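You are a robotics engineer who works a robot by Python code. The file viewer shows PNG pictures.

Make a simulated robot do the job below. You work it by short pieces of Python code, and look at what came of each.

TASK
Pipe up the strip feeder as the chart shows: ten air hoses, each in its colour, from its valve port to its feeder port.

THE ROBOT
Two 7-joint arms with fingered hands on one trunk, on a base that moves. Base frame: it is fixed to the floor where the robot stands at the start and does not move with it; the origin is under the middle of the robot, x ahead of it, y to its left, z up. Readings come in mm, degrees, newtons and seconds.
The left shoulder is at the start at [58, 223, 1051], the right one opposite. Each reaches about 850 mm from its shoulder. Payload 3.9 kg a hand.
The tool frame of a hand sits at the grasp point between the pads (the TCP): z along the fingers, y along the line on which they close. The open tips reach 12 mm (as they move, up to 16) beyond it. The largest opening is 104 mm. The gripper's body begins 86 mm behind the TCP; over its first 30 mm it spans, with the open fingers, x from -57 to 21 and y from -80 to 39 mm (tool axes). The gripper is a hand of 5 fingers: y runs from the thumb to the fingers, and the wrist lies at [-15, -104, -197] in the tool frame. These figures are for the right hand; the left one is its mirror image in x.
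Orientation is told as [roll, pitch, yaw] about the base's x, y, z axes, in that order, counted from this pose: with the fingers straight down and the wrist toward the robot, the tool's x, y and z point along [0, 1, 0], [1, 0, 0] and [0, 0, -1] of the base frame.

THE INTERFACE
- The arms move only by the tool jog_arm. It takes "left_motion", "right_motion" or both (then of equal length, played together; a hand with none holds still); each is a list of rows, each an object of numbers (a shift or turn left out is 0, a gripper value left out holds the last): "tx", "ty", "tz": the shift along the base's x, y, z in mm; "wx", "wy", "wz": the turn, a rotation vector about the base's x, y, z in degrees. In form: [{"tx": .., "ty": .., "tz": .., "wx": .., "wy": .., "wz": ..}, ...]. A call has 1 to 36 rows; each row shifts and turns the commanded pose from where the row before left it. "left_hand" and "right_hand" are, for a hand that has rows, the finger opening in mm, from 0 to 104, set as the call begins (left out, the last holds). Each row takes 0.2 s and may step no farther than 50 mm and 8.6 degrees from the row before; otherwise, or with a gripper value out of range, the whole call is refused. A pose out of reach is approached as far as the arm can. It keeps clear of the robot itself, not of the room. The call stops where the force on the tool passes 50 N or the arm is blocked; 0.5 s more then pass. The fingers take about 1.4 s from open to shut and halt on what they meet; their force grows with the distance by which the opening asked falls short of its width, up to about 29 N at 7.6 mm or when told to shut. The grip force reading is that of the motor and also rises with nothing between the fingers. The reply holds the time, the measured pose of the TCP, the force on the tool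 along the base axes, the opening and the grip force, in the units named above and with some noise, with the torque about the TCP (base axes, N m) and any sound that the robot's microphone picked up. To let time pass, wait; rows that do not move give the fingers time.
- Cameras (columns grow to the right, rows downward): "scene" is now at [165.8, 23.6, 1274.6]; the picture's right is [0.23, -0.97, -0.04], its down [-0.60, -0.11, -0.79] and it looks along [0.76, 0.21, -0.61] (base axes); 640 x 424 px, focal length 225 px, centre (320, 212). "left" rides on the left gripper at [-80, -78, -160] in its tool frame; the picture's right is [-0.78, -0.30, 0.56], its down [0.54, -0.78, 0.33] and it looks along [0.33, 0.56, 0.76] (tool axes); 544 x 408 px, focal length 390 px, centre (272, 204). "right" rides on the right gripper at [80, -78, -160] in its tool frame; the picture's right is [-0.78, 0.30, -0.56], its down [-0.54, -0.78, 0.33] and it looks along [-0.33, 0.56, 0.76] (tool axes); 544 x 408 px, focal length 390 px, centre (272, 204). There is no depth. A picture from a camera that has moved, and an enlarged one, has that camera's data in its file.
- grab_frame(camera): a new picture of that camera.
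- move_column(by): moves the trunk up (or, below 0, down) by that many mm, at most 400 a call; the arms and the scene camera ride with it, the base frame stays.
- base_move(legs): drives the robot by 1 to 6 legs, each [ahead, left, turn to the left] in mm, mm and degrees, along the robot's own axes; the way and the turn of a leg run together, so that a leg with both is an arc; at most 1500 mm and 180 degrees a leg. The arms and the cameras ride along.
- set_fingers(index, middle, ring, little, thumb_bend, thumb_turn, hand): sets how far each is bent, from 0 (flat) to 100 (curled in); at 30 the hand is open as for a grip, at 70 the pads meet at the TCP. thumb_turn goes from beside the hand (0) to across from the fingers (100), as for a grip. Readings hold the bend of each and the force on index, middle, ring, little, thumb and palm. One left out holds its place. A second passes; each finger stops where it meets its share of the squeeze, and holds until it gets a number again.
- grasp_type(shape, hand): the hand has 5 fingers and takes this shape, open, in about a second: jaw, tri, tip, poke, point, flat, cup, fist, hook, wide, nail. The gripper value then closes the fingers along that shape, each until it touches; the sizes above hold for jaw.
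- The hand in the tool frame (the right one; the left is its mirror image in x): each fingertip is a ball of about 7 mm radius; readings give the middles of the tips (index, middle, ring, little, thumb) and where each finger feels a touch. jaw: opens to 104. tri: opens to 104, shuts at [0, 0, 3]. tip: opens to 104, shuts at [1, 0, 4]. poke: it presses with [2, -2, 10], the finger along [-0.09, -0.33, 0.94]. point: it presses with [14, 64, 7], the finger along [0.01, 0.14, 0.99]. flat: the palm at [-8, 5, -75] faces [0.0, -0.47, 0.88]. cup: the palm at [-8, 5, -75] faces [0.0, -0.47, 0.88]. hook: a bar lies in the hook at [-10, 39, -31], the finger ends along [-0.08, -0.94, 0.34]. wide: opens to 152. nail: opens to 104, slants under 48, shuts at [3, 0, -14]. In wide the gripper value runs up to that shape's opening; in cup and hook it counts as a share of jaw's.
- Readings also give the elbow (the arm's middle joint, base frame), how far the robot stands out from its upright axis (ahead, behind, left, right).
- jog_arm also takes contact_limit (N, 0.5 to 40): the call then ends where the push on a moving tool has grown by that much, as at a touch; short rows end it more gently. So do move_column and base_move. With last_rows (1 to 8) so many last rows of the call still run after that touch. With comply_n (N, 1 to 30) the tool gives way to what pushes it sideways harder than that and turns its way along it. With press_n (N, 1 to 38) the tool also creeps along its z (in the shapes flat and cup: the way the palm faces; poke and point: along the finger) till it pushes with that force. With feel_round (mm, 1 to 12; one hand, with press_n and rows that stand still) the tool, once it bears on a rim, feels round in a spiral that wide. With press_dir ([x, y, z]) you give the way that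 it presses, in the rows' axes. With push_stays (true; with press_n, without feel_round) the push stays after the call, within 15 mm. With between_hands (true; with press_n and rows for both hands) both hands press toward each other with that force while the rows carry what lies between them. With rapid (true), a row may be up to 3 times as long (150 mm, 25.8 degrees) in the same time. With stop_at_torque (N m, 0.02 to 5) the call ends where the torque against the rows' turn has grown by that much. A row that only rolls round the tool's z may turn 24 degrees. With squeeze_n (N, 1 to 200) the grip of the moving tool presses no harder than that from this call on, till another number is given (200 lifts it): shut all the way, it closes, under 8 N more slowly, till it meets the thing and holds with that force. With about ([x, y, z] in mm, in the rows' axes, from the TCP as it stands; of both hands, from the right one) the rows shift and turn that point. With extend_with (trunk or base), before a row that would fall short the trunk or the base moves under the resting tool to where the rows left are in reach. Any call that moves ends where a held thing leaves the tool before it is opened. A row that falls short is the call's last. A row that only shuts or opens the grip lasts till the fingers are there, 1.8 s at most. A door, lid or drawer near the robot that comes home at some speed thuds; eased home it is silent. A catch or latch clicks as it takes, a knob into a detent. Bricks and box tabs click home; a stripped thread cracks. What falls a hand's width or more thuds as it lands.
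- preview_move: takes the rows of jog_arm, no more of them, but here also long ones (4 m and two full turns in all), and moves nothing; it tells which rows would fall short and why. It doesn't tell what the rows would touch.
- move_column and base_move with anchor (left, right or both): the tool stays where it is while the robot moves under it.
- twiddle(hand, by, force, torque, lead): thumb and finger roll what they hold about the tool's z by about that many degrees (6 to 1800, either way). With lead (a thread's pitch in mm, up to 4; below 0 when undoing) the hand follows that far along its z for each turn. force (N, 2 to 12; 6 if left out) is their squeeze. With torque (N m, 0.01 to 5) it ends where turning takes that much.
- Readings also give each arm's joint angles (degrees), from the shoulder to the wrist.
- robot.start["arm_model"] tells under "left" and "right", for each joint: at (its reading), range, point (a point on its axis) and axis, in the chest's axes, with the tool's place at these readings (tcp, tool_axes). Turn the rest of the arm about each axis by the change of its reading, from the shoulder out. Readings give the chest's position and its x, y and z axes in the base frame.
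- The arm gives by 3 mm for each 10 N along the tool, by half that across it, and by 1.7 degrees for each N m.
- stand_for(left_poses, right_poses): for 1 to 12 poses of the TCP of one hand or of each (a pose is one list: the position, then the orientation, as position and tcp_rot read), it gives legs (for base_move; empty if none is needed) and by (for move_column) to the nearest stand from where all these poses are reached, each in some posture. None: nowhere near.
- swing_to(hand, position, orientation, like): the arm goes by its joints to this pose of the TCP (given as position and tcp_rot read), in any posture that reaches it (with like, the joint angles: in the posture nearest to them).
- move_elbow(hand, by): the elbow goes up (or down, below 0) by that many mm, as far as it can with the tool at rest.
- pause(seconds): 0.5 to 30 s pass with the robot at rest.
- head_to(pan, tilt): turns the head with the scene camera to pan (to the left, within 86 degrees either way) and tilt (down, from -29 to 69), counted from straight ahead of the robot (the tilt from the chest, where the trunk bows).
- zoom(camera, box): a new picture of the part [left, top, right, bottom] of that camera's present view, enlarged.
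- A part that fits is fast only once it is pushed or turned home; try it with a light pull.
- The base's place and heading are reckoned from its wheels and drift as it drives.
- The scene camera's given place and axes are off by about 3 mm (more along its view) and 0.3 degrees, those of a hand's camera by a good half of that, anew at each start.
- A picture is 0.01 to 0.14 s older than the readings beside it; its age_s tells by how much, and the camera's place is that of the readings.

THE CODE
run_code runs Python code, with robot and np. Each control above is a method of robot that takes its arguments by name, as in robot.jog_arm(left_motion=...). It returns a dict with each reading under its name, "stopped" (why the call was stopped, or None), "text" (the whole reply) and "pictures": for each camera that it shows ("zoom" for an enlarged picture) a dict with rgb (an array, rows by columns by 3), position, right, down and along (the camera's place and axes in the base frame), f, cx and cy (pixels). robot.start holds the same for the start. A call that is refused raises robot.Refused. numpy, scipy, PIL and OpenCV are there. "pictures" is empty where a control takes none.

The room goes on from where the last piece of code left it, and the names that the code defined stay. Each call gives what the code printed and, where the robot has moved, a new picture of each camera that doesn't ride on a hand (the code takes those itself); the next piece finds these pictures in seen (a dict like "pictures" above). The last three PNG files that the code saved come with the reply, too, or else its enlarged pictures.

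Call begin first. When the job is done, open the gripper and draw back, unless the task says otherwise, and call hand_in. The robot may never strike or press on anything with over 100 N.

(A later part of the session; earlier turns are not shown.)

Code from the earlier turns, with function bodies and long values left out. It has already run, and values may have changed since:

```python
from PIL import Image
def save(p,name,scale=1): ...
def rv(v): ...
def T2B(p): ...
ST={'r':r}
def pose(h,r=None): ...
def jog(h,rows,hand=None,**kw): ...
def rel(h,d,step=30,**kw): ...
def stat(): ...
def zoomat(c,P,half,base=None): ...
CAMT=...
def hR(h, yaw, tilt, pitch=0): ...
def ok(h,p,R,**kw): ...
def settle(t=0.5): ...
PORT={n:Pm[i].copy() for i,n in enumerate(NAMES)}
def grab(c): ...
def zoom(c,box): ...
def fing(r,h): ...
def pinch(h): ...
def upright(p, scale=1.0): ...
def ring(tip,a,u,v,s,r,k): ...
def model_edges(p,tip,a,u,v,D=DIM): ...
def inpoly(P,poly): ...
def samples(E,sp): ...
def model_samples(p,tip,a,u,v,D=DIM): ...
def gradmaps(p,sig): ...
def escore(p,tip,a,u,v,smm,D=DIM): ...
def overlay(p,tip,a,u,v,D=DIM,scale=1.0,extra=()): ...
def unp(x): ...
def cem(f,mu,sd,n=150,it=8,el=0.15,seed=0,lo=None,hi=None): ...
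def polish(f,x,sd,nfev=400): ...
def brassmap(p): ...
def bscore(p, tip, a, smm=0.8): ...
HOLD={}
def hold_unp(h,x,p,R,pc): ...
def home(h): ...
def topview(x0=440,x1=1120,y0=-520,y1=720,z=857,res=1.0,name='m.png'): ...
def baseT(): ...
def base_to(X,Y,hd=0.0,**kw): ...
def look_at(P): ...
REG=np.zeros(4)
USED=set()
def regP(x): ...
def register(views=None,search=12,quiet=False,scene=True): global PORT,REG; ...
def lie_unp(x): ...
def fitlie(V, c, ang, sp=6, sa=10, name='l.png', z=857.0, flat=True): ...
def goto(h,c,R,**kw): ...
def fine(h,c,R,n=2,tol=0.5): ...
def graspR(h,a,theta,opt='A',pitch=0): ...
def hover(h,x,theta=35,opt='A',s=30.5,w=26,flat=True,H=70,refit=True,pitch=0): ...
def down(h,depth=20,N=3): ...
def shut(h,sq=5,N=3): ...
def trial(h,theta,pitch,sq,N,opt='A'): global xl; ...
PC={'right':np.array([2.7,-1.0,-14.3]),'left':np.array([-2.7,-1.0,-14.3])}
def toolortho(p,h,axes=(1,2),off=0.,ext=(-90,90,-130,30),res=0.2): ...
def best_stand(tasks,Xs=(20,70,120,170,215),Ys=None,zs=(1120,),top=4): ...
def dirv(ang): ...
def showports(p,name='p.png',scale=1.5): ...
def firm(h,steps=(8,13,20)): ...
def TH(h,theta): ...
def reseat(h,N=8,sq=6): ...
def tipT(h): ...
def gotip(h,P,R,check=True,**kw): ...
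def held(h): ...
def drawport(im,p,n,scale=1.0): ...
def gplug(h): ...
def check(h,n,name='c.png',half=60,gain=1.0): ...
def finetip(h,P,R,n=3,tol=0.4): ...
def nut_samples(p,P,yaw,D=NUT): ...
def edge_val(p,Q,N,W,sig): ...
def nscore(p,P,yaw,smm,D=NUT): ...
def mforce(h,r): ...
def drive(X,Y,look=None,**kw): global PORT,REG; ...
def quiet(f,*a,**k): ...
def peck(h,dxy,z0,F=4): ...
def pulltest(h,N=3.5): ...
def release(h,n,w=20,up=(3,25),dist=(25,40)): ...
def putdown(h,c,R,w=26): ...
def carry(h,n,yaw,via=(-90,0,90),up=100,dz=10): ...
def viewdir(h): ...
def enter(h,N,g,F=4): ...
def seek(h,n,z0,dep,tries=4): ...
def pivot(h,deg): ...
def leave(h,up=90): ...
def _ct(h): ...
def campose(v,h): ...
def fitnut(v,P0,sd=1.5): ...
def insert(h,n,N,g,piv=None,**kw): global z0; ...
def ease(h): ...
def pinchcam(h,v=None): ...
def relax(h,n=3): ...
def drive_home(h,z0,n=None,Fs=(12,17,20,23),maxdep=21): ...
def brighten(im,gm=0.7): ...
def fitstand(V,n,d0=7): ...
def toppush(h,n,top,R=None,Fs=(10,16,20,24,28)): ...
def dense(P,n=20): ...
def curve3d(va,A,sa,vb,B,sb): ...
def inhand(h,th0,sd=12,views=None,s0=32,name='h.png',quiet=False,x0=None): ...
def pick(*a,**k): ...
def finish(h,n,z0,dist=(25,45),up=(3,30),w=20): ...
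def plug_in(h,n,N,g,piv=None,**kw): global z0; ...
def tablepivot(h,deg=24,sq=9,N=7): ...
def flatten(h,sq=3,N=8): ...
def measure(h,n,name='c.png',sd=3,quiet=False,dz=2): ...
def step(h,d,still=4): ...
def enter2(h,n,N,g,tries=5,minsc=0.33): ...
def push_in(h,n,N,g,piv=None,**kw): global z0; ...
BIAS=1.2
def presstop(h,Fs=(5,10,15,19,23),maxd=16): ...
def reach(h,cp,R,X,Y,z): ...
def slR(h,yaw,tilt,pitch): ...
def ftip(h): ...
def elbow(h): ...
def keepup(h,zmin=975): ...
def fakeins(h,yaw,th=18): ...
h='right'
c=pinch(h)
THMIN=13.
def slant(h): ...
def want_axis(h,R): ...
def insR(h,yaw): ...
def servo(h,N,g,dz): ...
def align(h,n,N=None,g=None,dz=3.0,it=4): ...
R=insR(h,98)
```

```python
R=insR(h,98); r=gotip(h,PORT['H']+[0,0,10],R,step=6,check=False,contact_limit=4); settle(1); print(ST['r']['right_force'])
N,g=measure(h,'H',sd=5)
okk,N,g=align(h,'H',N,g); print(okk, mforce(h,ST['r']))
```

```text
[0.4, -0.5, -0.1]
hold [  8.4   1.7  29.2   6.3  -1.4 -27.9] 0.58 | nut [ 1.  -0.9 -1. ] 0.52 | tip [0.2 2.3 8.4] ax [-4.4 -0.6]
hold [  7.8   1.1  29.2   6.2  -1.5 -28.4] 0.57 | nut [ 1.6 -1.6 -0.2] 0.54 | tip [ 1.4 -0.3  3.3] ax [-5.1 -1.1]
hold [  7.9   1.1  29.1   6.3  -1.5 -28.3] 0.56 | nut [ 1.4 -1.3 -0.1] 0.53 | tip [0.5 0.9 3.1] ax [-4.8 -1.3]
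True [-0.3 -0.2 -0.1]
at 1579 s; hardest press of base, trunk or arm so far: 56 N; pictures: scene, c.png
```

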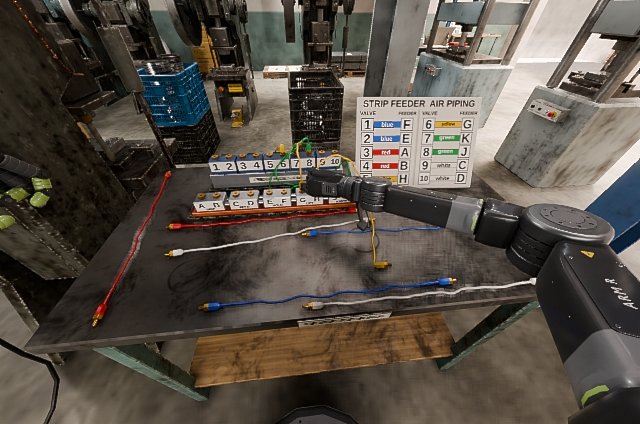

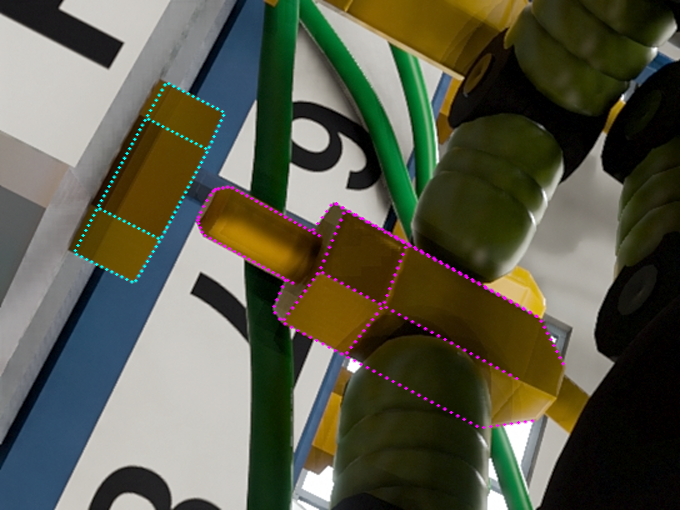

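```python
inn,N,g=enter2(h,'H',N,g); print(inn)
```

```text
hold [  7.8   1.1  29.1   6.4  -1.5 -28.5] 0.56 | nut [ 1.1 -1.4 -0.5] 0.54 | tip [0.8 0.7 1.4] ax [-5.  -1.3]
hold [  7.9   3.5  27.2   6.6  -0.9 -28.6] 0.48 | nut [ 0.  -0.8  0.5] 0.58 | tip [ 0.8  0.7 -2.6] ax [-5.3  0.7]
  try 0 depth 2.6 F [0.1 1.1 0.9]
True
at 1582 s; hardest press of base, trunk or arm so far: 56 N; pictures: scene, c.png
```

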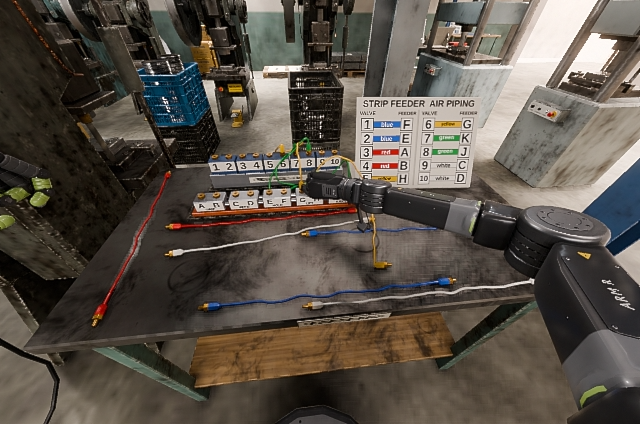

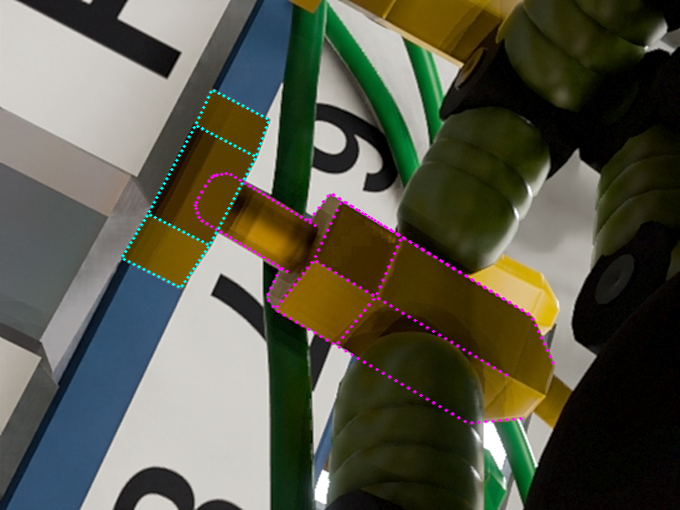

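```python
def straighten(h,n,N,g,dz=-1.5):
    s=HOLD[h]['x'][2]; d=np.array([g[1][0]*s,g[1][1]*s,dz]); r=step(h,d); print('F',mforce(h,r)); return measure(h,n,sd=5)
N,g=straighten(h,'H',N,g)
```

```text
F [ 0.6 -1.   0.4]
hold [ 11.7   1.3  27.6   6.6  -1.6 -27.9] 0.48 | nut [ 1.4 -1.5 -1.2] 0.57 | tip [ 1.2  0.9 -2.4] ax [-1.1 -0.9]
at 1584 s; hardest press of base, trunk or arm so far: 56 N; pictures: scene, c.png
```

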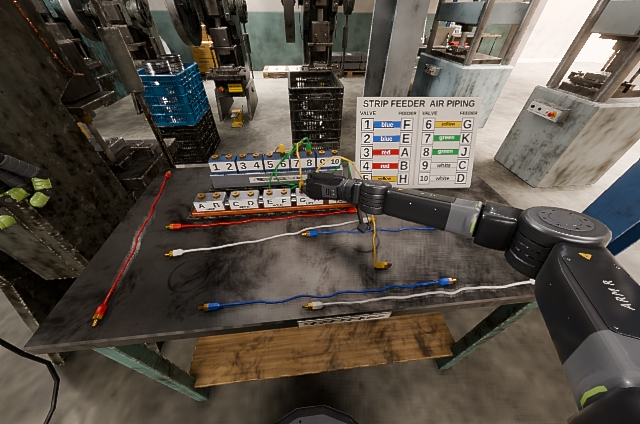

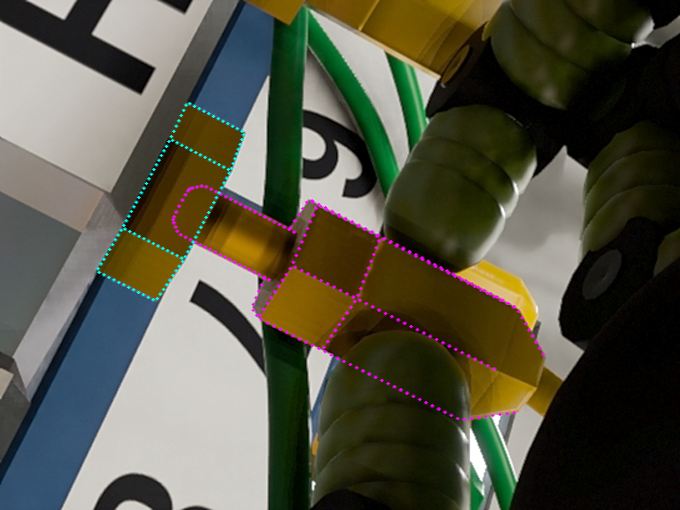

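```python
z0=pose(h)[0][2]-(g[0][2]-N[2])
r=jog(h,[{}]*10,press_n=6,press_dir=[0,0,-1]); print('depth',round(z0-pose(h)[0][2],1),mforce(h,r)); fing(r,h)
N,g=measure(h,'H'); print((pose(h)[0]+pose(h)[1]@CAMT[h]['p']))
```

```text
depth 5.9 [ 0.3 -1.1  3.6]
w 5.6 F 19.9 ff [17.8, 0.1, 0.0, 0.0, 20.3, 0.1] tcp [843.9 115.  937.6] f [ 0.7 -1.3  4. ]
   idx [3.2, 9.7, -12.8] at [829.5 122.7 937. ] touch [-0.2, 4.4, -7.6] d [ 6.5 -4.3  2.3]
   thb [1.4, -13.6, -14.5] at [831.6  99.5 940. ] touch [2.5, -8.9, -9.7] d [ 3.7  5.2 -2.3]
hold [ 11.5   0.3  27.2   6.4  -2.1 -26.9] 0.46 | nut [ 1.4 -1.3  0.5] 0.57 | tip [ 0.8  0.6 -6.2] ax [-1.1 -1.9]
[683.3  11.2 898.5]
at 1586 s; hardest press of base, trunk or arm so far: 56 N; pictures: scene, c.png
```

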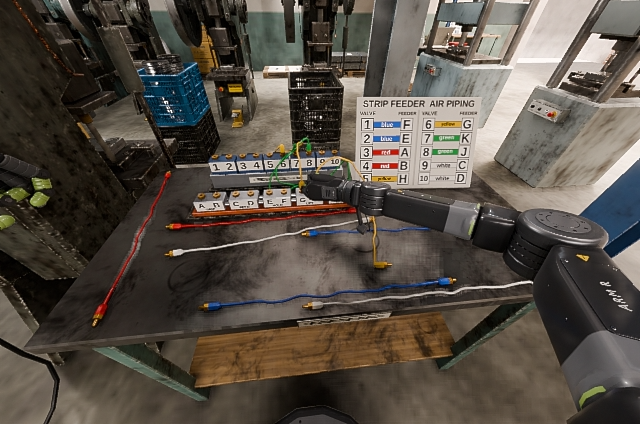

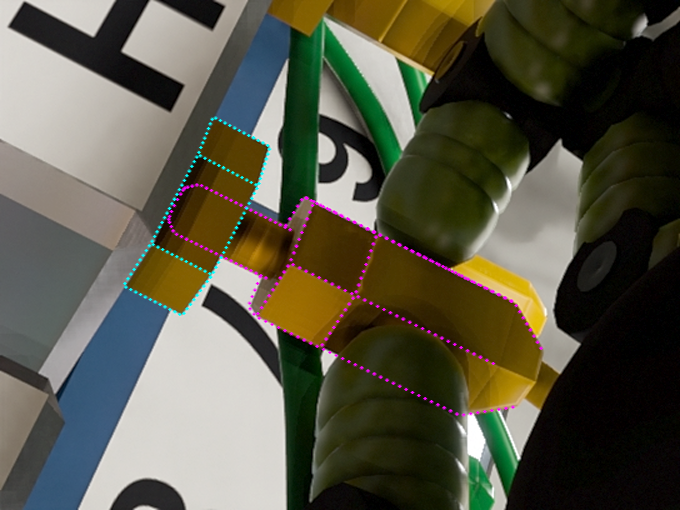

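```python
snap=drive_home(h,z0,Fs=(12,17,19),maxdep=20); print(snap); fing(ST['r'],h)
if snap:
    print(pulltest(h))
else:
    ease(h)
N,g=measure(h,'H')
```

```text
push 12 depth 8.0 [-0.2 -1.4 11.2] 27.5 29.8
push 17 depth 12.2 [ 0.5 -0.7 16.4] 28.5 30.7
push 19 depth 12.7 [ 1.1 -0.6 18.6] 28.7 31.0
False
w 5.3 F 29.1 ff [28.7, 0.0, 0.1, 0.0, 31.0, 0.1] tcp [844.2 115.6 930.8] f [ 0.5 -0.1 18.4]
   idx [3.2, 9.7, -12.8] at [829.7 123.2 930.2] touch [-0.1, 4.9, -7.8] d [ 6.2 -3.9  2.3]
   thb [-1.8, -13.3, -15.5] at [831.5 100.4 936.3] touch [-3.0, -7.9, -9.9] d [ 4.9  6.2 -0.2]
eased [0.5 0.8 0.1]
hold [ 12.7   1.4  25.6   6.1  -1.5 -29. ] 0.40 | nut [ 1.  -0.4  0.3] 0.50 | tip [-0.1  0.  -8.5] ax [-0.4 -0.5]
at 1603 s; hardest press of base, trunk or arm so far: 56 N; pictures: scene, c.png
```

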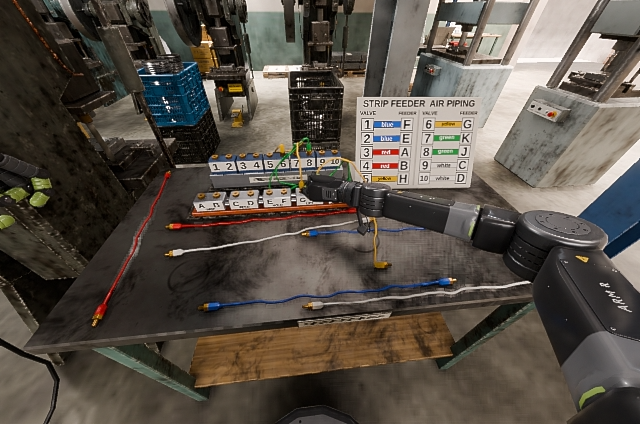

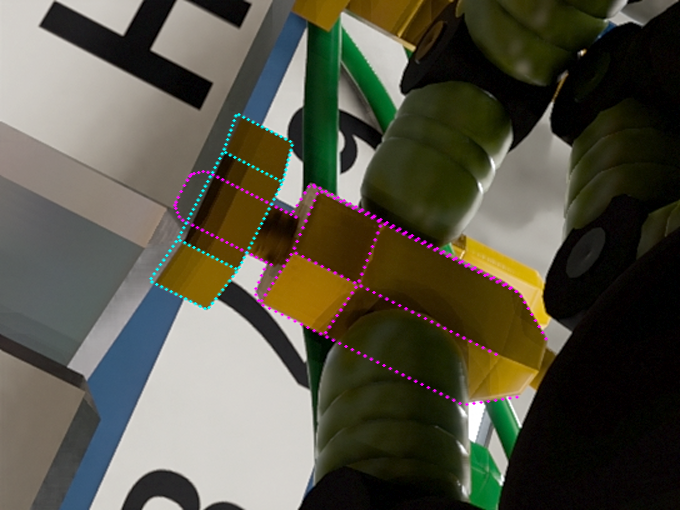

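```python
def shoulder(h,n,g,s=52,w=4):
    P=g[0]-s*g[1]
    r=jog(h,[{}]*5,hand=17)
    T=np.array(ST['r'][h+'_fingertips']); HOLD[h]['pc']=(T[0]+T[4])/2
    e=P-pinchcam(h); r=rel(h,[0,0,e[2]],step=4,contact_limit=5); settle(); 
    r=jog(h,[{}]*5,hand=10); T=np.array(ST['r'][h+'_fingertips']); HOLD[h]['pc']=(T[0]+T[4])/2
    e=P-BIAS*viewdir(h)-pinchcam(h); r=rel(h,e,step=2); settle()
    r=jog(h,[{}]*5,hand=w,squeeze_n=29); fing(r,h); print(pinchcam(h)-P)
gH=g; shoulder(h,'H',g)
save(zoomat(h,PORT['H']+[0,0,25],82),'a.png')
```

```text
w 1.4 F 0.8 ff [0.1, 0.0, 0.1, 0.0, 0.0, 0.1] tcp [849.8 111.7 959.9] f [-1.3  0.8 -0.1]
   idx [4.3, 7.2, -12.9] at [835.4 116.8 958.4]
   thb [2.7, -9.0, -14.5] at [836.5 100.7 960.9]
[-0.8 -0.9  0.2]
at 1613 s; hardest press of base, trunk or arm so far: 56 N; pictures: scene, a.png
```

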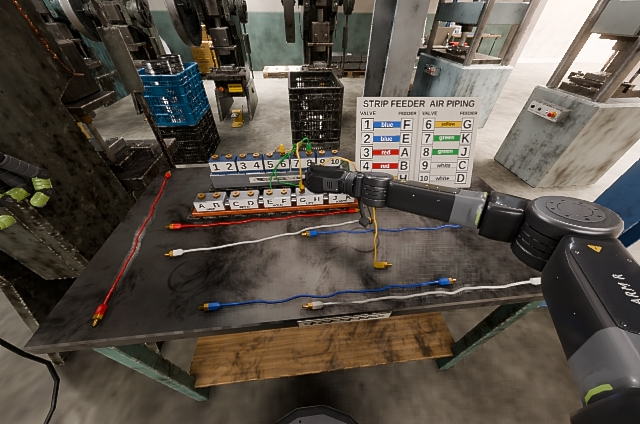

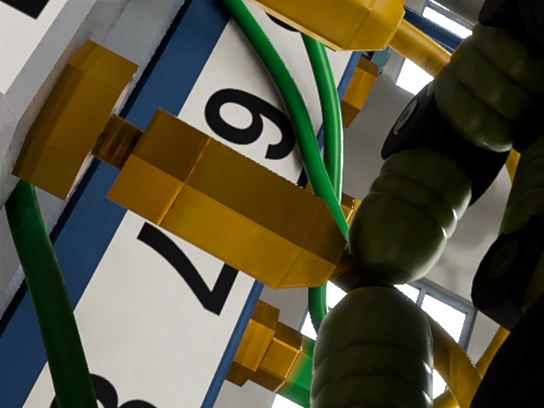

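```python
sn=presstop(h,Fs=(5,10),maxd=6); fing(ST['r'],h); print(pinchcam(h)-PORT['H'])
save(zoomat(h,PORT['H']+[0,0,25],82),'a.png')
```

```text
5 0.0 [-0.9 -0.1  3.6] None [1.4, 0.1, 0.1, 0.0, 0.0, 0.1] None
10 5.4 [-1.3  0.4  7.3] None [6.6, 0.0, 0.0, 0.0, 2.8, 0.1] None
w 1.3 F 0.6 ff [6.6, 0.0, 0.0, 0.0, 2.8, 0.1] tcp [849.1 113.4 952.5] f [-1.6  1.   9.2]
   idx [3.0, 8.9, -12.2] at [835.4 120.3 952. ] touch [5.9, 5.0, -8.3] d [ 3.7 -3.5 -3.6]
   thb [-0.2, -10.4, -15.1] at [836.1 101.  956.4] touch [5.0, -5.0, -9.3] d [ 3.7  5.8 -6.5]
[-1.8  1.  37.1]
at 1617 s; hardest press of base, trunk or arm so far: 56 N; pictures: scene, a.png
```

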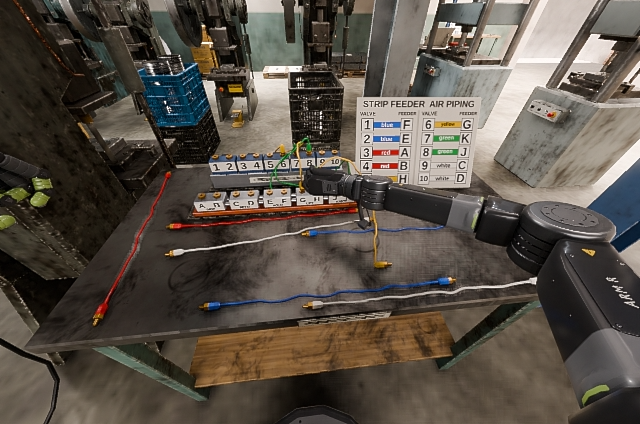

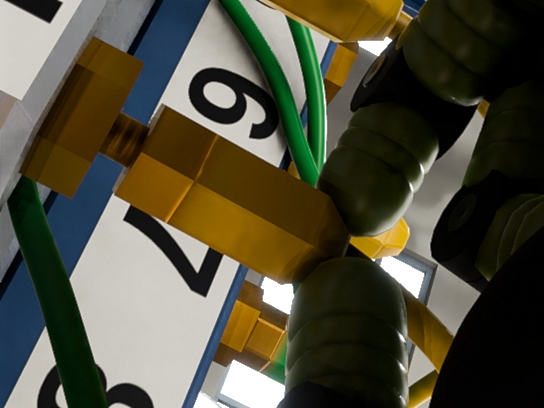

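```python
r=rel(h,[0,0,9],step=3); R=pose(h)[1]; zh=R[:,2].copy(); zh[2]=0; zh/=np.linalg.norm(zh)
r=rel(h,zh*3.0,step=2); r=jog(h,[{}]*5,hand=0,squeeze_n=29); fing(r,h)
sn=presstop(h,Fs=(5,10,15,19),maxd=14); fing(ST['r'],h); print(pinchcam(h)-PORT['H'],sn)
save(zoomat(h,PORT['H']+[0,0,25],82),'a.png')
```

```text
w 1.0 F 15.0 ff [8.7, 0.0, 0.0, 0.0, 6.7, 0.1] tcp [850.5 112.1 956.9] f [-1.7  1.3  1. ]
   idx [4.4, 7.6, -13.6] at [835.3 117.5 955.5] touch [7.1, 3.5, -9.5] d [ 3.9 -3.7 -3.4]
   thb [2.0, -8.3, -15.0] at [836.8 101.7 958.7] touch [7.5, -2.7, -9.6] d [ 3.2  5.9 -6.8]
5 0.0 [-1.9  0.9  4.7] None [15.3, 0.0, 0.0, 0.1, 13.6, 0.0] None
10 0.1 [-0.8  0.7  9.2] None [16.3, 0.0, 0.1, 0.0, 14.6, 0.0] None
15 0.3 [-0.2  0.9 14.1] None [18.8, 0.0, 0.0, 0.0, 15.8, 0.0] None
19 0.7 [ 0.   0.5 18.2] None [20.0, 0.1, 0.0, 0.1, 17.2, 0.0] None
w 0.0 F 29.1 ff [20.0, 0.1, 0.0, 0.1, 17.2, 0.0] tcp [850.7 112.3 956.6] f [ 0.1  0.6 18.6]
   idx [4.7, 7.0, -12.4] at [836.7 117.3 954.5] touch [7.2, 3.8, -10.0] d [ 2.3 -3.  -2.9]
   thb [2.0, -7.2, -15.6] at [836.2 103.  958.3] touch [7.5, -2.7, -9.3] d [ 4.3  5.  -6.9]
[ 1.2  0.1 38.7] False
at 1629 s; hardest press of base, trunk or arm so far: 56 N; pictures: scene, a.png
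```

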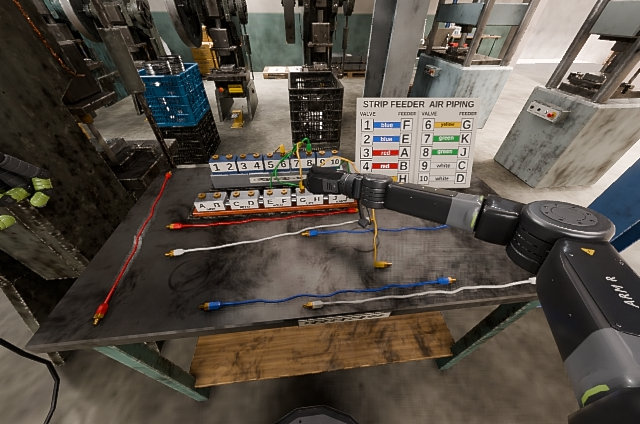

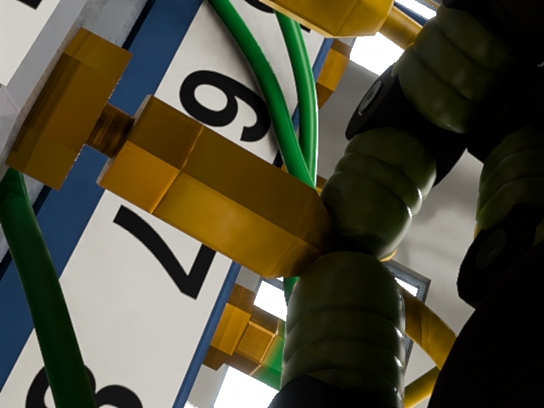

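```python
sn=presstop(h,Fs=(22,25,28),maxd=10); fing(ST['r'],h); print(pinchcam(h)-PORT['H'],sn)
save(zoomat(h,PORT['H']+[0,0,25],82),'a.png')
```

```text
22 0.0 [-0.4  0.3 21. ] None [19.7, 0.0, 0.1, 0.1, 18.6, 0.0] None
SOUND heard snap
25 4.0 [-1.2  0.1 23.5] snap [22.6, 0.1, 0.1, 0.0, 20.0, 0.1] None
w 0.0 F 28.6 ff [22.6, 0.1, 0.1, 0.0, 20.0, 0.1] tcp [850.5 113.8 950.7] f [-0.8  0.4 25. ]
   idx [4.7, 7.0, -12.4] at [836.6 118.8 948.5] touch [7.2, 4.1, -10.2] d [ 2.  -2.7 -2.8]
   thb [2.0, -7.2, -15.6] at [836.1 104.5 952.3] touch [7.1, -2.5, -9.1] d [ 4.6  5.2 -6.5]
[ 1.5  0.5 35.3] True
at 1634 s; hardest press of base, trunk or arm so far: 56 N; pictures: scene, a.png
```

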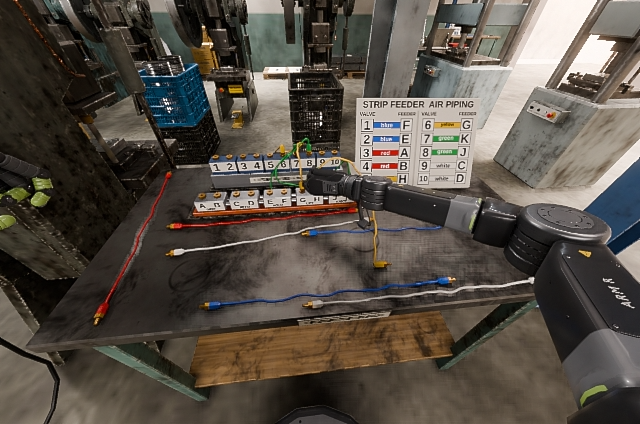

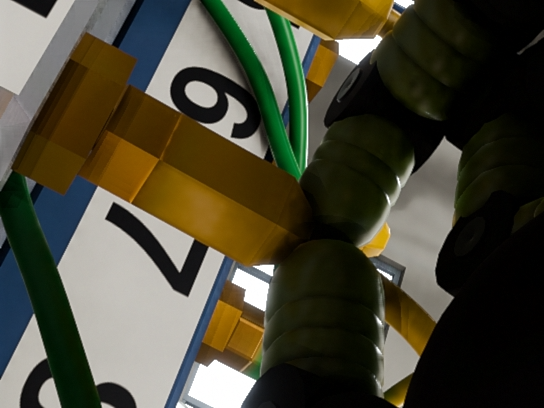

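```python
USED.add('H'); ease(h); r=jog(h,[{}]*5,hand=20)
R=pose(h)[1]; back=-R[:,2].copy(); back[2]=0; back/=np.linalg.norm(back)
r=rel(h,back*25+[0,0,5],step=6,contact_limit=5); r=rel(h,back*45+[0,15,40],step=10,contact_limit=5); settle()
upright(grab(h)).save('a.png'); save(zoomat('scene',[780,60,930],110),'b.png')
```

```text
eased [-3.4  0.7  0.6]
at 1646 s; hardest press of base, trunk or arm so far: 56 N; pictures: scene, a.png, b.png
```

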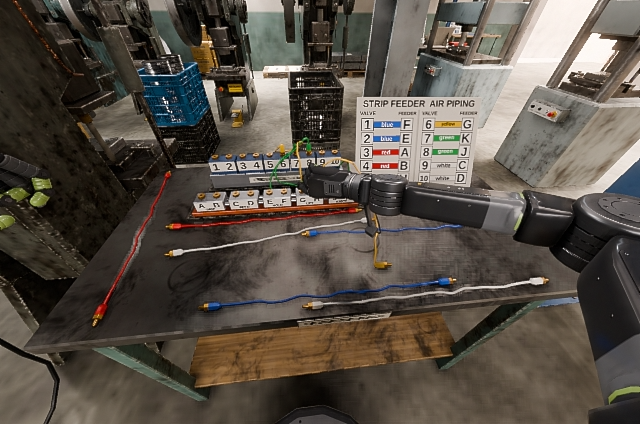

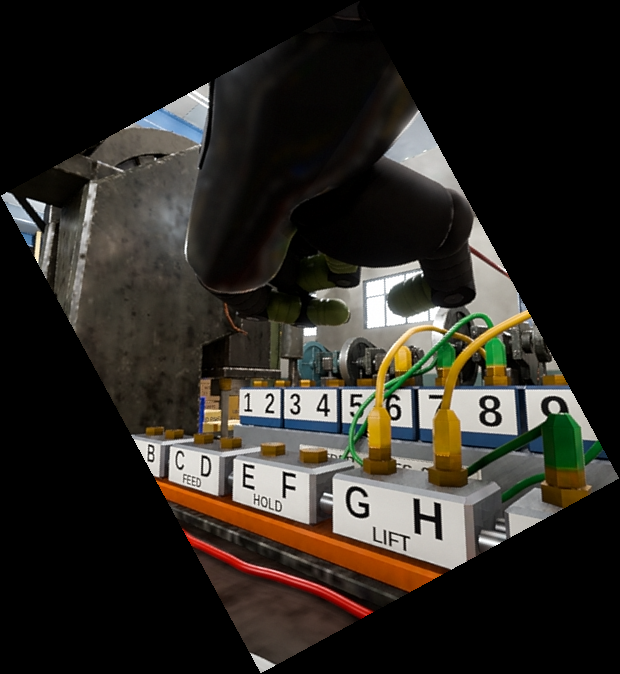

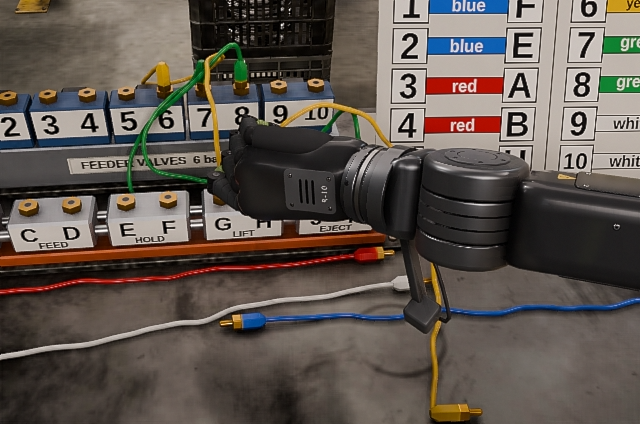

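```python
leave('right'); look_at([700,50,880]); settle()
v=zoomat('scene',[590,0,857],60); xl=fitlie([zoomat('scene',[590,-10,857],53)],[590,-10],-90,sp=15)
best_stand([('left',[xl[0],xl[1],857],graspR('left',dirv(xl[2]),22))],Xs=(20,70,120),Ys=range(-200,201,50),top=3)
for yaw in (100,110,120): best_stand([('left',PORT['5']+[0,0,31],fakeins('left',yaw))],Xs=(205,),Ys=range(0,401,50),top=2)
```

```text
lying [584.8 -32.8 -94.  857.    0.2   1.5] score 0.56
(49, 20, -50, 1120, [49], [[65, 28, -66, 95, 43, -64, 66]])
(47, 20, -100, 1120, [47], [[63, 35, -63, 97, 47, -61, 61]])
(46, 20, -200, 1120, [46], [[60, 47, -58, 98, 58, -56, 49]])
(38, 205, 150, 1120, [38], [[71, 18, -37, 53, 90, -44, -125]])
(38, 205, 200, 1120, [38], [[73, 15, -45, 53, 90, -38, -120]])
(24, 205, 150, 1120, [24], [[74, 11, -23, 39, 90, -60, -143]])
(24, 205, 200, 1120, [24], [[74, 8, -28, 39, 91, -55, -140]])
(-8, 205, 150, 1120, [-8], [[88, 6, -14, 7, 90, -73, -165]])
(-8, 205, 200, 1120, [-8], [[88, 2, -16, 7, 91, -68, -163]])
at 1654 s; hardest press of base, trunk or arm so far: 56 N; pictures: scene, l.png
```

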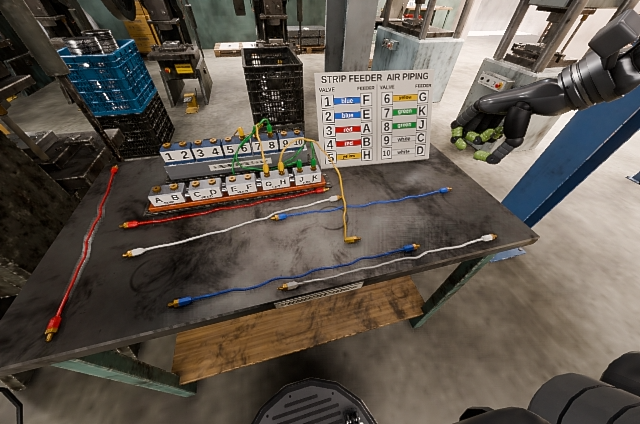

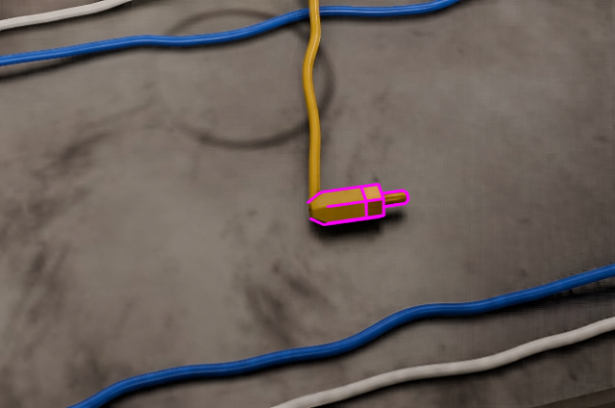

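```python
reg0=REG.copy(); c0=xl[:3].copy()
drive(70,-20,look=[720,80,880]); d=(REG-reg0)[:2]; print(d)
h='left'
okp=pick(h,c0[:2]+d,c0[2],theta=22,s=31); print(okp); print(elbow(h))
```

```text
base [ 79.6 -14.1  -0.4]
register 18 [1.65, 18.56, -0.02, 0.8] rms 0.12
[1.2 3.8]
lying [586.6 -29.2 -94.4 857.    0.7   2. ] score 0.53
lying [586.6 -30.9 -93.9 857.1   0.6  -3.8] score 0.56
w 24.6 F 0.2 ff [0.0, 0.0, 0.0, 0.0, 0.0, 0.0] tcp [587.7 -23.7 846.3] f [1.1 0.3 4.1]
   idx [-2.4, 19.7, -12.8] at [607.4 -22.5 859.2]
   thb [-1.8, -21.4, -15.7] at [566.6 -17.9 861.4]
w 7.8 F 8.6 ff [8.3, 0.1, 0.1, 0.0, 8.3, 0.0] tcp [587.5 -22.2 867.3] f [0.3 0.  0.1]
   idx [-4.1, 9.4, -13.1] at [596.9 -21.8 881. ] touch [-5.4, 5.6, -9.6] d [-4.  -2.2 -2.8]
   thb [-2.0, -13.0, -14.8] at [574.7 -17.6 881.7] touch [-4.9, -9.5, -9.0] d [ 3.2 -5.1 -4.3]
inhand left th,ph,s,n,y,roll [168.3   1.7  29.2  -4.9  -0.6  27.5] score 0.58
True
[377.7 351.7 989.3]
at 1676 s; hardest press of base, trunk or arm so far: 56 N; pictures: scene, pk.png
```

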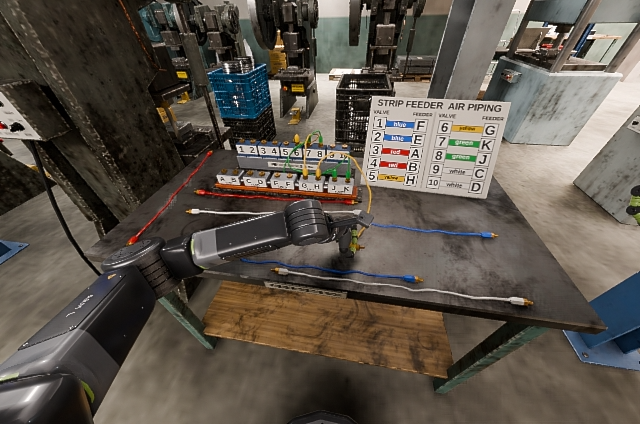

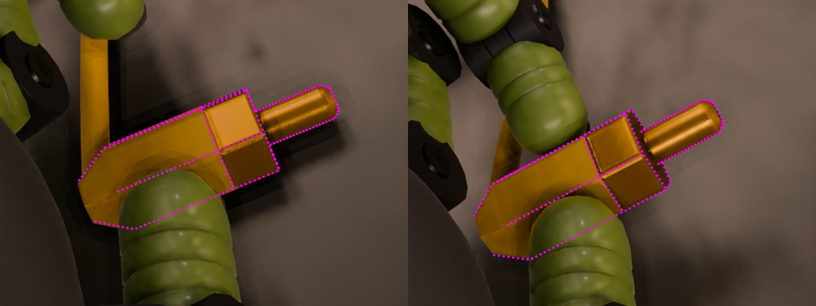

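```python
def reseat(h,theta=25,N=2.5):
    p,R=pose(h); a=R@HOLD[h]['a']; R2=graspR(h,a,theta); c=pinch(h)
    goto(h,[c[0],c[1],876],R2,step=6)
    r=quiet(rel,h,[0,0,-22],step=2,contact_limit=1.5); r=jog(h,[{}]*6,press_n=N,press_dir=[0,0,-1]); fing(r,h)
    r=rel(h,[0,0,24],step=8); settle(); x0=HOLD[h]['x'].copy(); x0[0]=TH(h,theta-3)
    inhand(h,x0[0],x0=x0,s0=30,sd=8)
reseat(h,26)
```

```text
w 6.9 F 20.3 ff [19.1, 0.0, 0.0, 0.0, 19.3, 0.0] tcp [587.4 -23.8 849.7] f [-0.  -0.6  4. ]
   idx [-2.7, 10.4, -12.9] at [598.  -21.  862.5] touch [-2.9, 4.5, -9.8] d [-6.  -1.3 -2.7]
   thb [-2.0, -13.0, -14.8] at [574.6 -18.6 863.9] touch [-3.8, -9.3, -9.5] d [ 3.5 -4.1 -4. ]
inhand left th,ph,s,n,y,roll [165.1   3.7  29.4  -5.3  -0.7  27.4] score 0.58
at 1682 s; hardest press of base, trunk or arm so far: 56 N; pictures: scene, h.png
```

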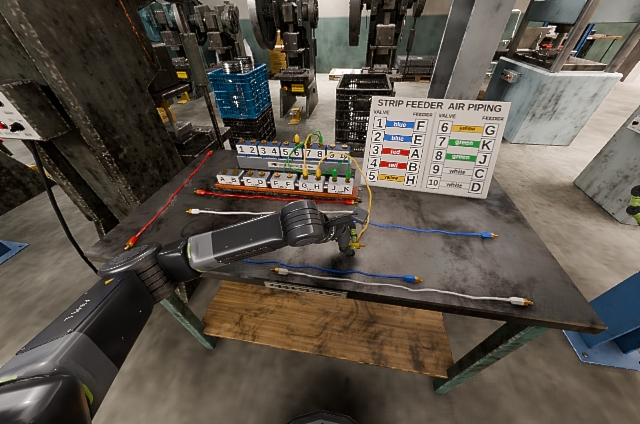

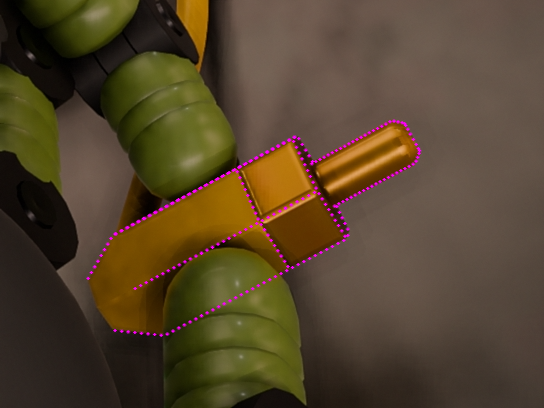

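```python
THMIN=17.
c=pinch(h); R=pose(h)[1]
goto(h,c+[20,10,120],R,step=12); keepup(h,1000)
goto(h,[620,40,1200],insR(h,55),step=14,astep=4); print(held(h),elbow(h))
drive(208,170,look=[900,200,950]); print(held(h),pinch(h))
goto(h,[880,250,1290],insR(h,90),step=14,astep=4); settle(1); print(held(h),elbow(h))
save(zoom('scene',[170,20,470,280]),'a.png')
```

```text
True [ 390.8  323.4 1240.7]
base [200.2 158.2  -0.1]
register 11 [-1.88, 16.16, -0.01, 0.87] rms 0.08
True [ 743.8  216.7 1198.5]
True [ 513.5  526.7 1216.1]
at 1699 s; hardest press of base, trunk or arm so far: 56 N; pictures: scene, a.png
```

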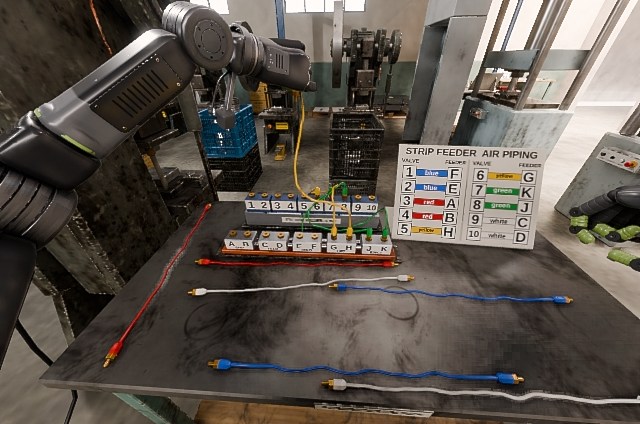

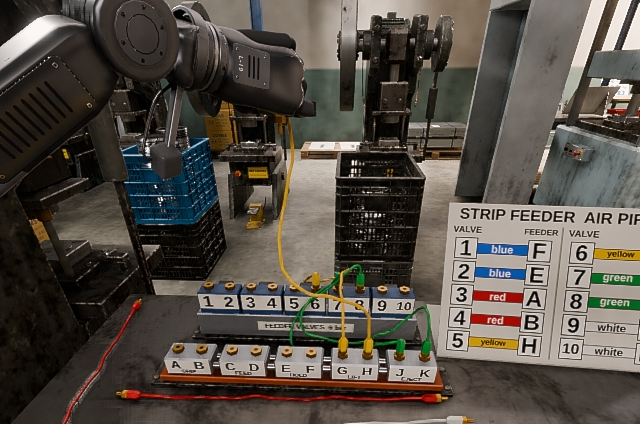

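```python
R=insR(h,85)
for X in (1030,1015,1000,985):
    if ok(h,np.array([X,250,1230.])-R@PC[h],R)[0]: break
print(X)
goto(h,[X,250,1250-20],R,step=12); settle(1); v1=zoom('scene',[220,60,440,260])
goto(h,[X,255,1110],R,step=10); settle(1); v2=zoom('scene',[220,60,440,260]); print(held(h),elbow(h))
Image.fromarray(np.hstack([v1['rgb'],v2['rgb']])).save('a.png'); upright(grab(h)).save('b.png')
```

```text
1015
True [ 560.9  450.  1129.7]
at 1708 s; hardest press of base, trunk or arm so far: 56 N; pictures: scene, a.png, b.png
```

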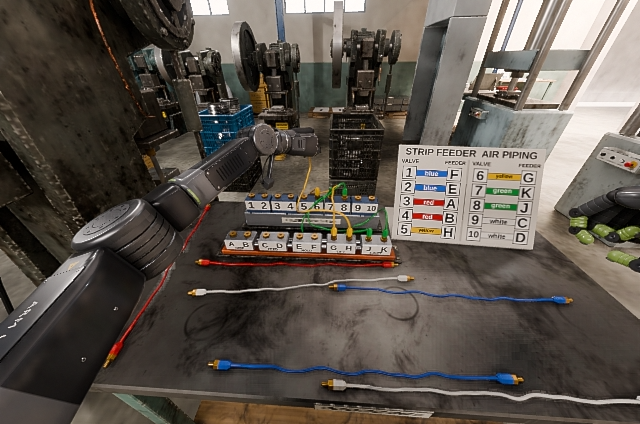

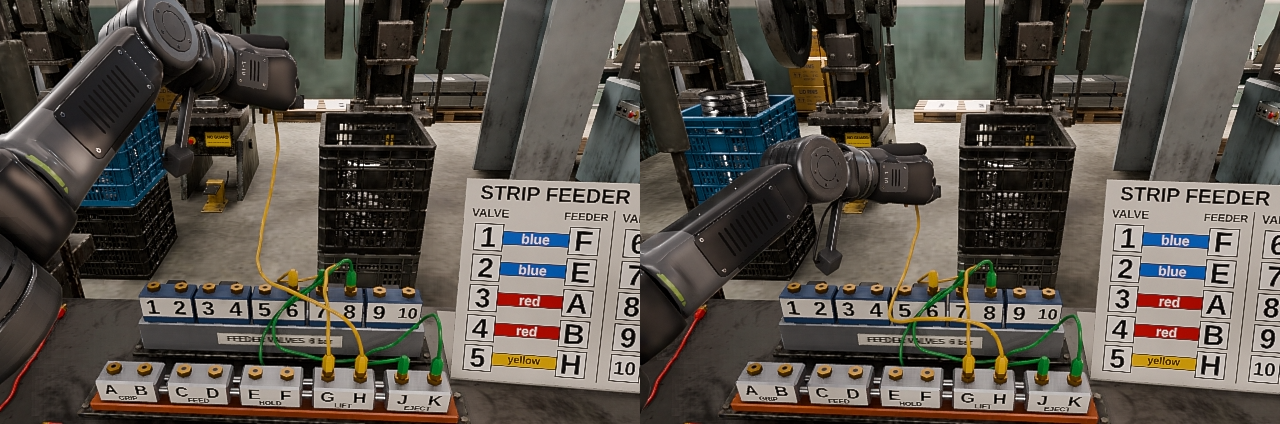

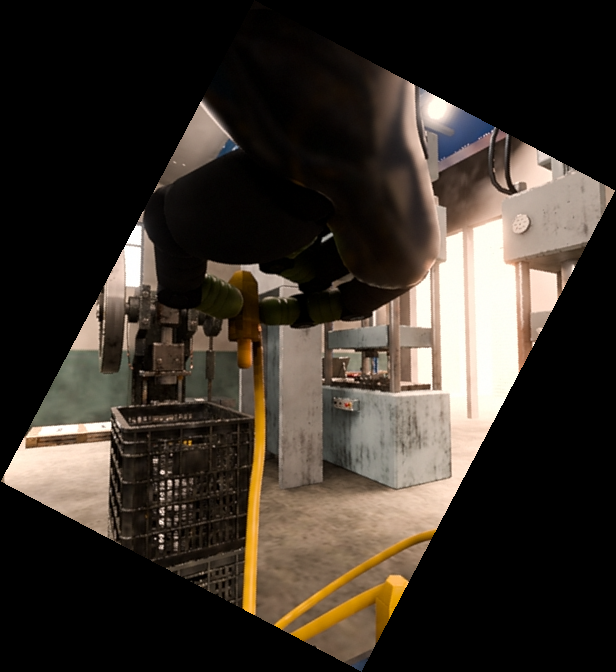

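```python
quiet(inhand,h,HOLD[h]['x'][0],x0=HOLD[h]['x'],s0=30,sd=6,name=None); print(HOLD[h]['x'],HOLD[h]['score'])
R=insR(h,92)
gotip(h,PORT['5']+[35,-28,90],R,step=8); gotip(h,PORT['5']+[30,-25,55],R,step=6,contact_limit=4); settle(1)
a=upright(grab(h))
gotip(h,PORT['5']+[15,0,40],R,step=6,contact_limit=4); settle(1)
b=upright(grab(h)); Image.fromarray(np.hstack([np.array(a.resize((600,650))),np.array(b.resize((600,650)))])).save('a.png')
```

```text
[166.6   3.3  29.4  -5.6  -0.7  27.3] 0.5221687657520686
at 1716 s; hardest press of base, trunk or arm so far: 56 N; pictures: scene, a.png
```

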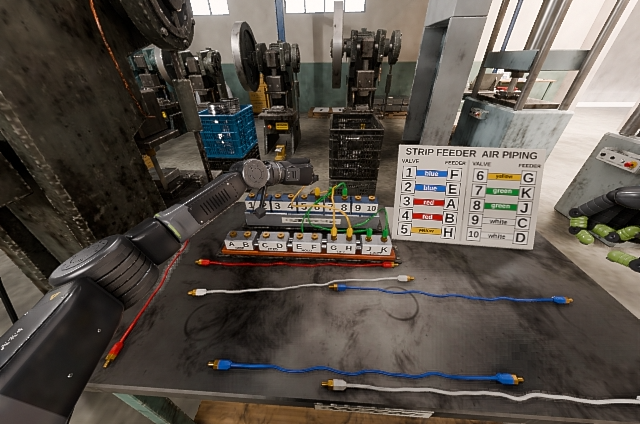

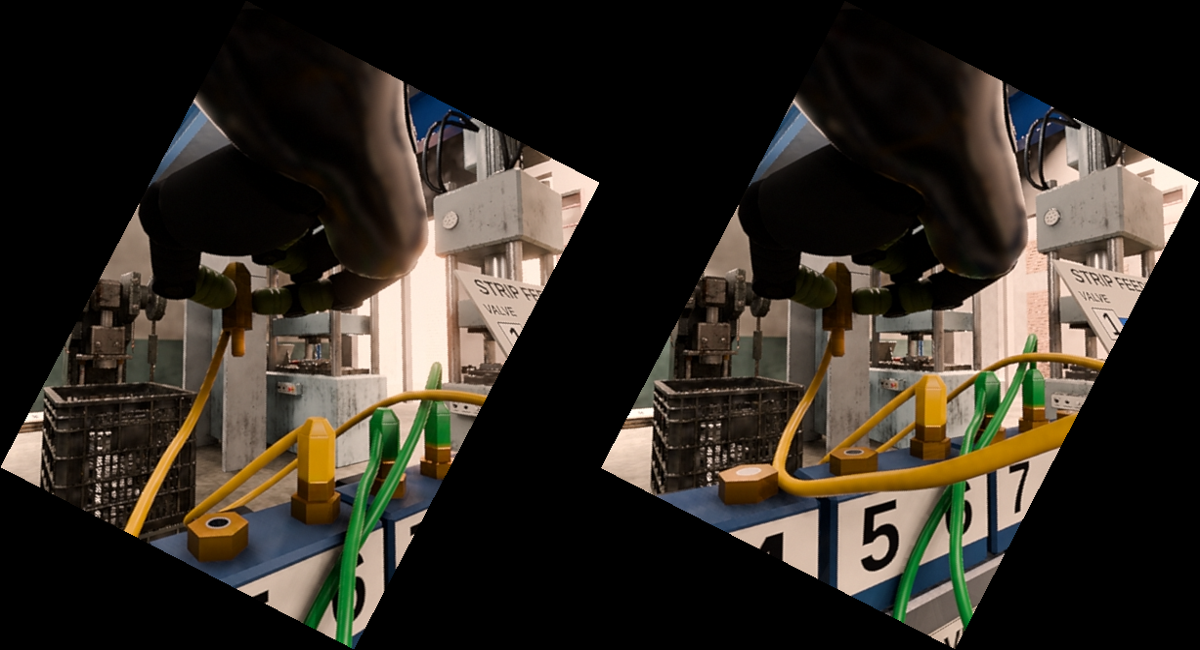

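```python
gotip(h,PORT['5']+[0,0,10],R,step=6,contact_limit=4,check=False); settle(1); print(ST['r']['left_force'])
N,g=measure(h,'5',sd=5); upright(grab(h)).save('a.png'); print(pose(h)[0]+pose(h)[1]@CAMT[h]['p'])
```

```text
[0.3, -0.4, -0.4]
hold [167.8   2.4  29.   -6.   -0.2  27.4] 0.54 | nut [-0.4 -1.2 -1.1] 0.41 | tip [ 1.   0.2 11.7] ax [-5.   0.9]
[804.5 341.4 983. ]
at 1719 s; hardest press of base, trunk or arm so far: 56 N; pictures: scene, c.png, a.png
```

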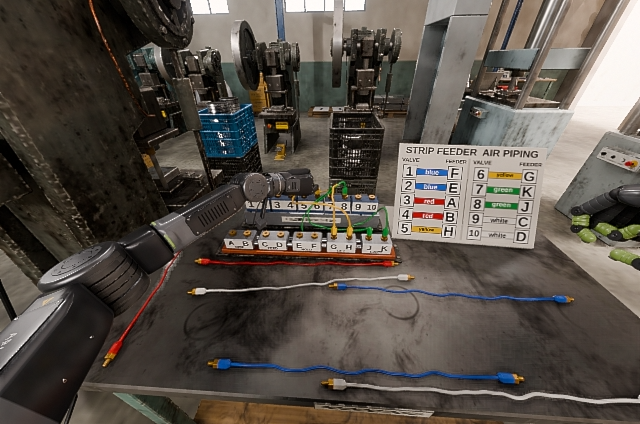

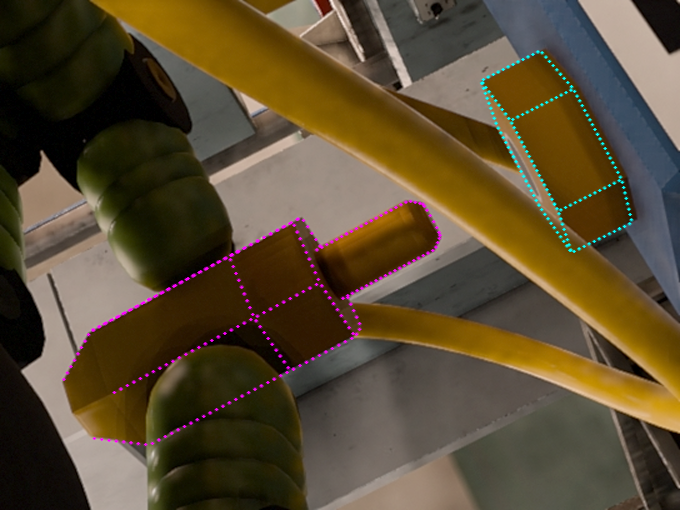

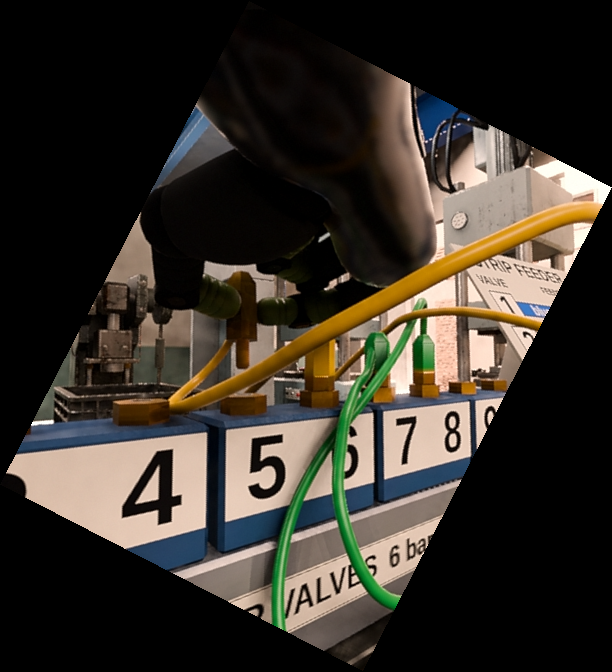

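```python
servo(h,N,g,3.0); N,g=measure(h,'5')
```

```text
hold [168.4   2.   29.   -5.9  -0.4  27.4] 0.36 | nut [-0.1 -1.  -2.2] 0.47 | tip [-0.9 -0.1  3.1] ax [-5.4  1.3]
at 1720 s; hardest press of base, trunk or arm so far: 56 N; pictures: scene, c.png
```

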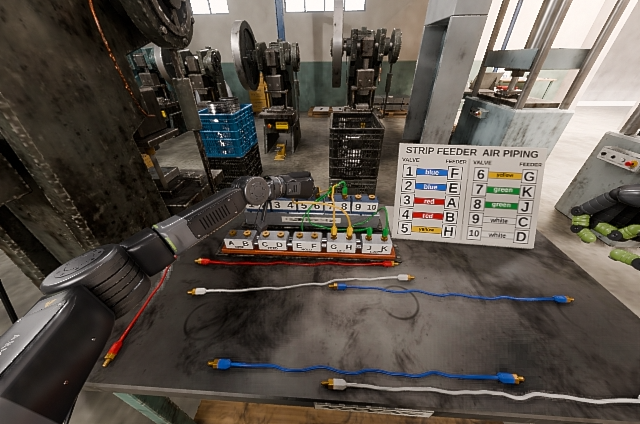

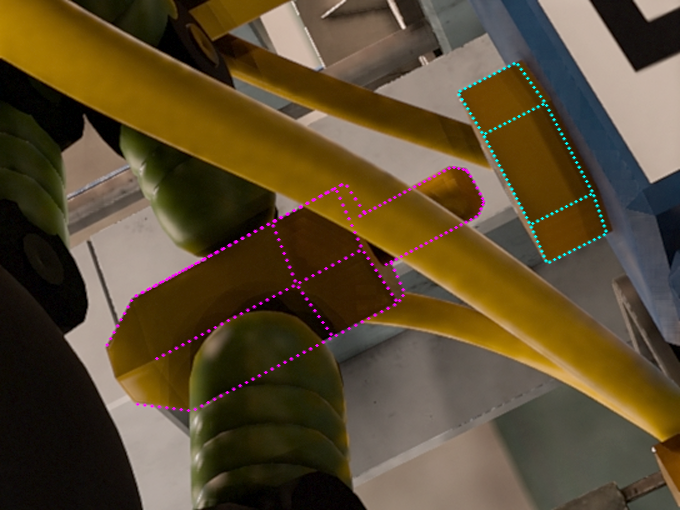

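```python
inn,N,g=enter2(h,'5',N,g,minsc=0.22,tries=2); print(inn)
```

```text
hold [168.7   1.9  29.   -5.8  -0.4  27.4] 0.37 | nut [-0.5 -1.2 -1.5] 0.48 | tip [ 2.  -0.5  1.6] ax [-5.6  1.3]
hold [166.3   1.6  28.9  -5.9  -0.4  27.1] 0.37 | nut [-0.3 -1.4 -1.1] 0.48 | tip [ 1.4 -0.8 -2.3] ax [-3.1  1.6]
  try 0 depth 2.3 F [0.8 0.2 1.3]
True
at 1723 s; hardest press of base, trunk or arm so far: 56 N; pictures: scene, c.png
```

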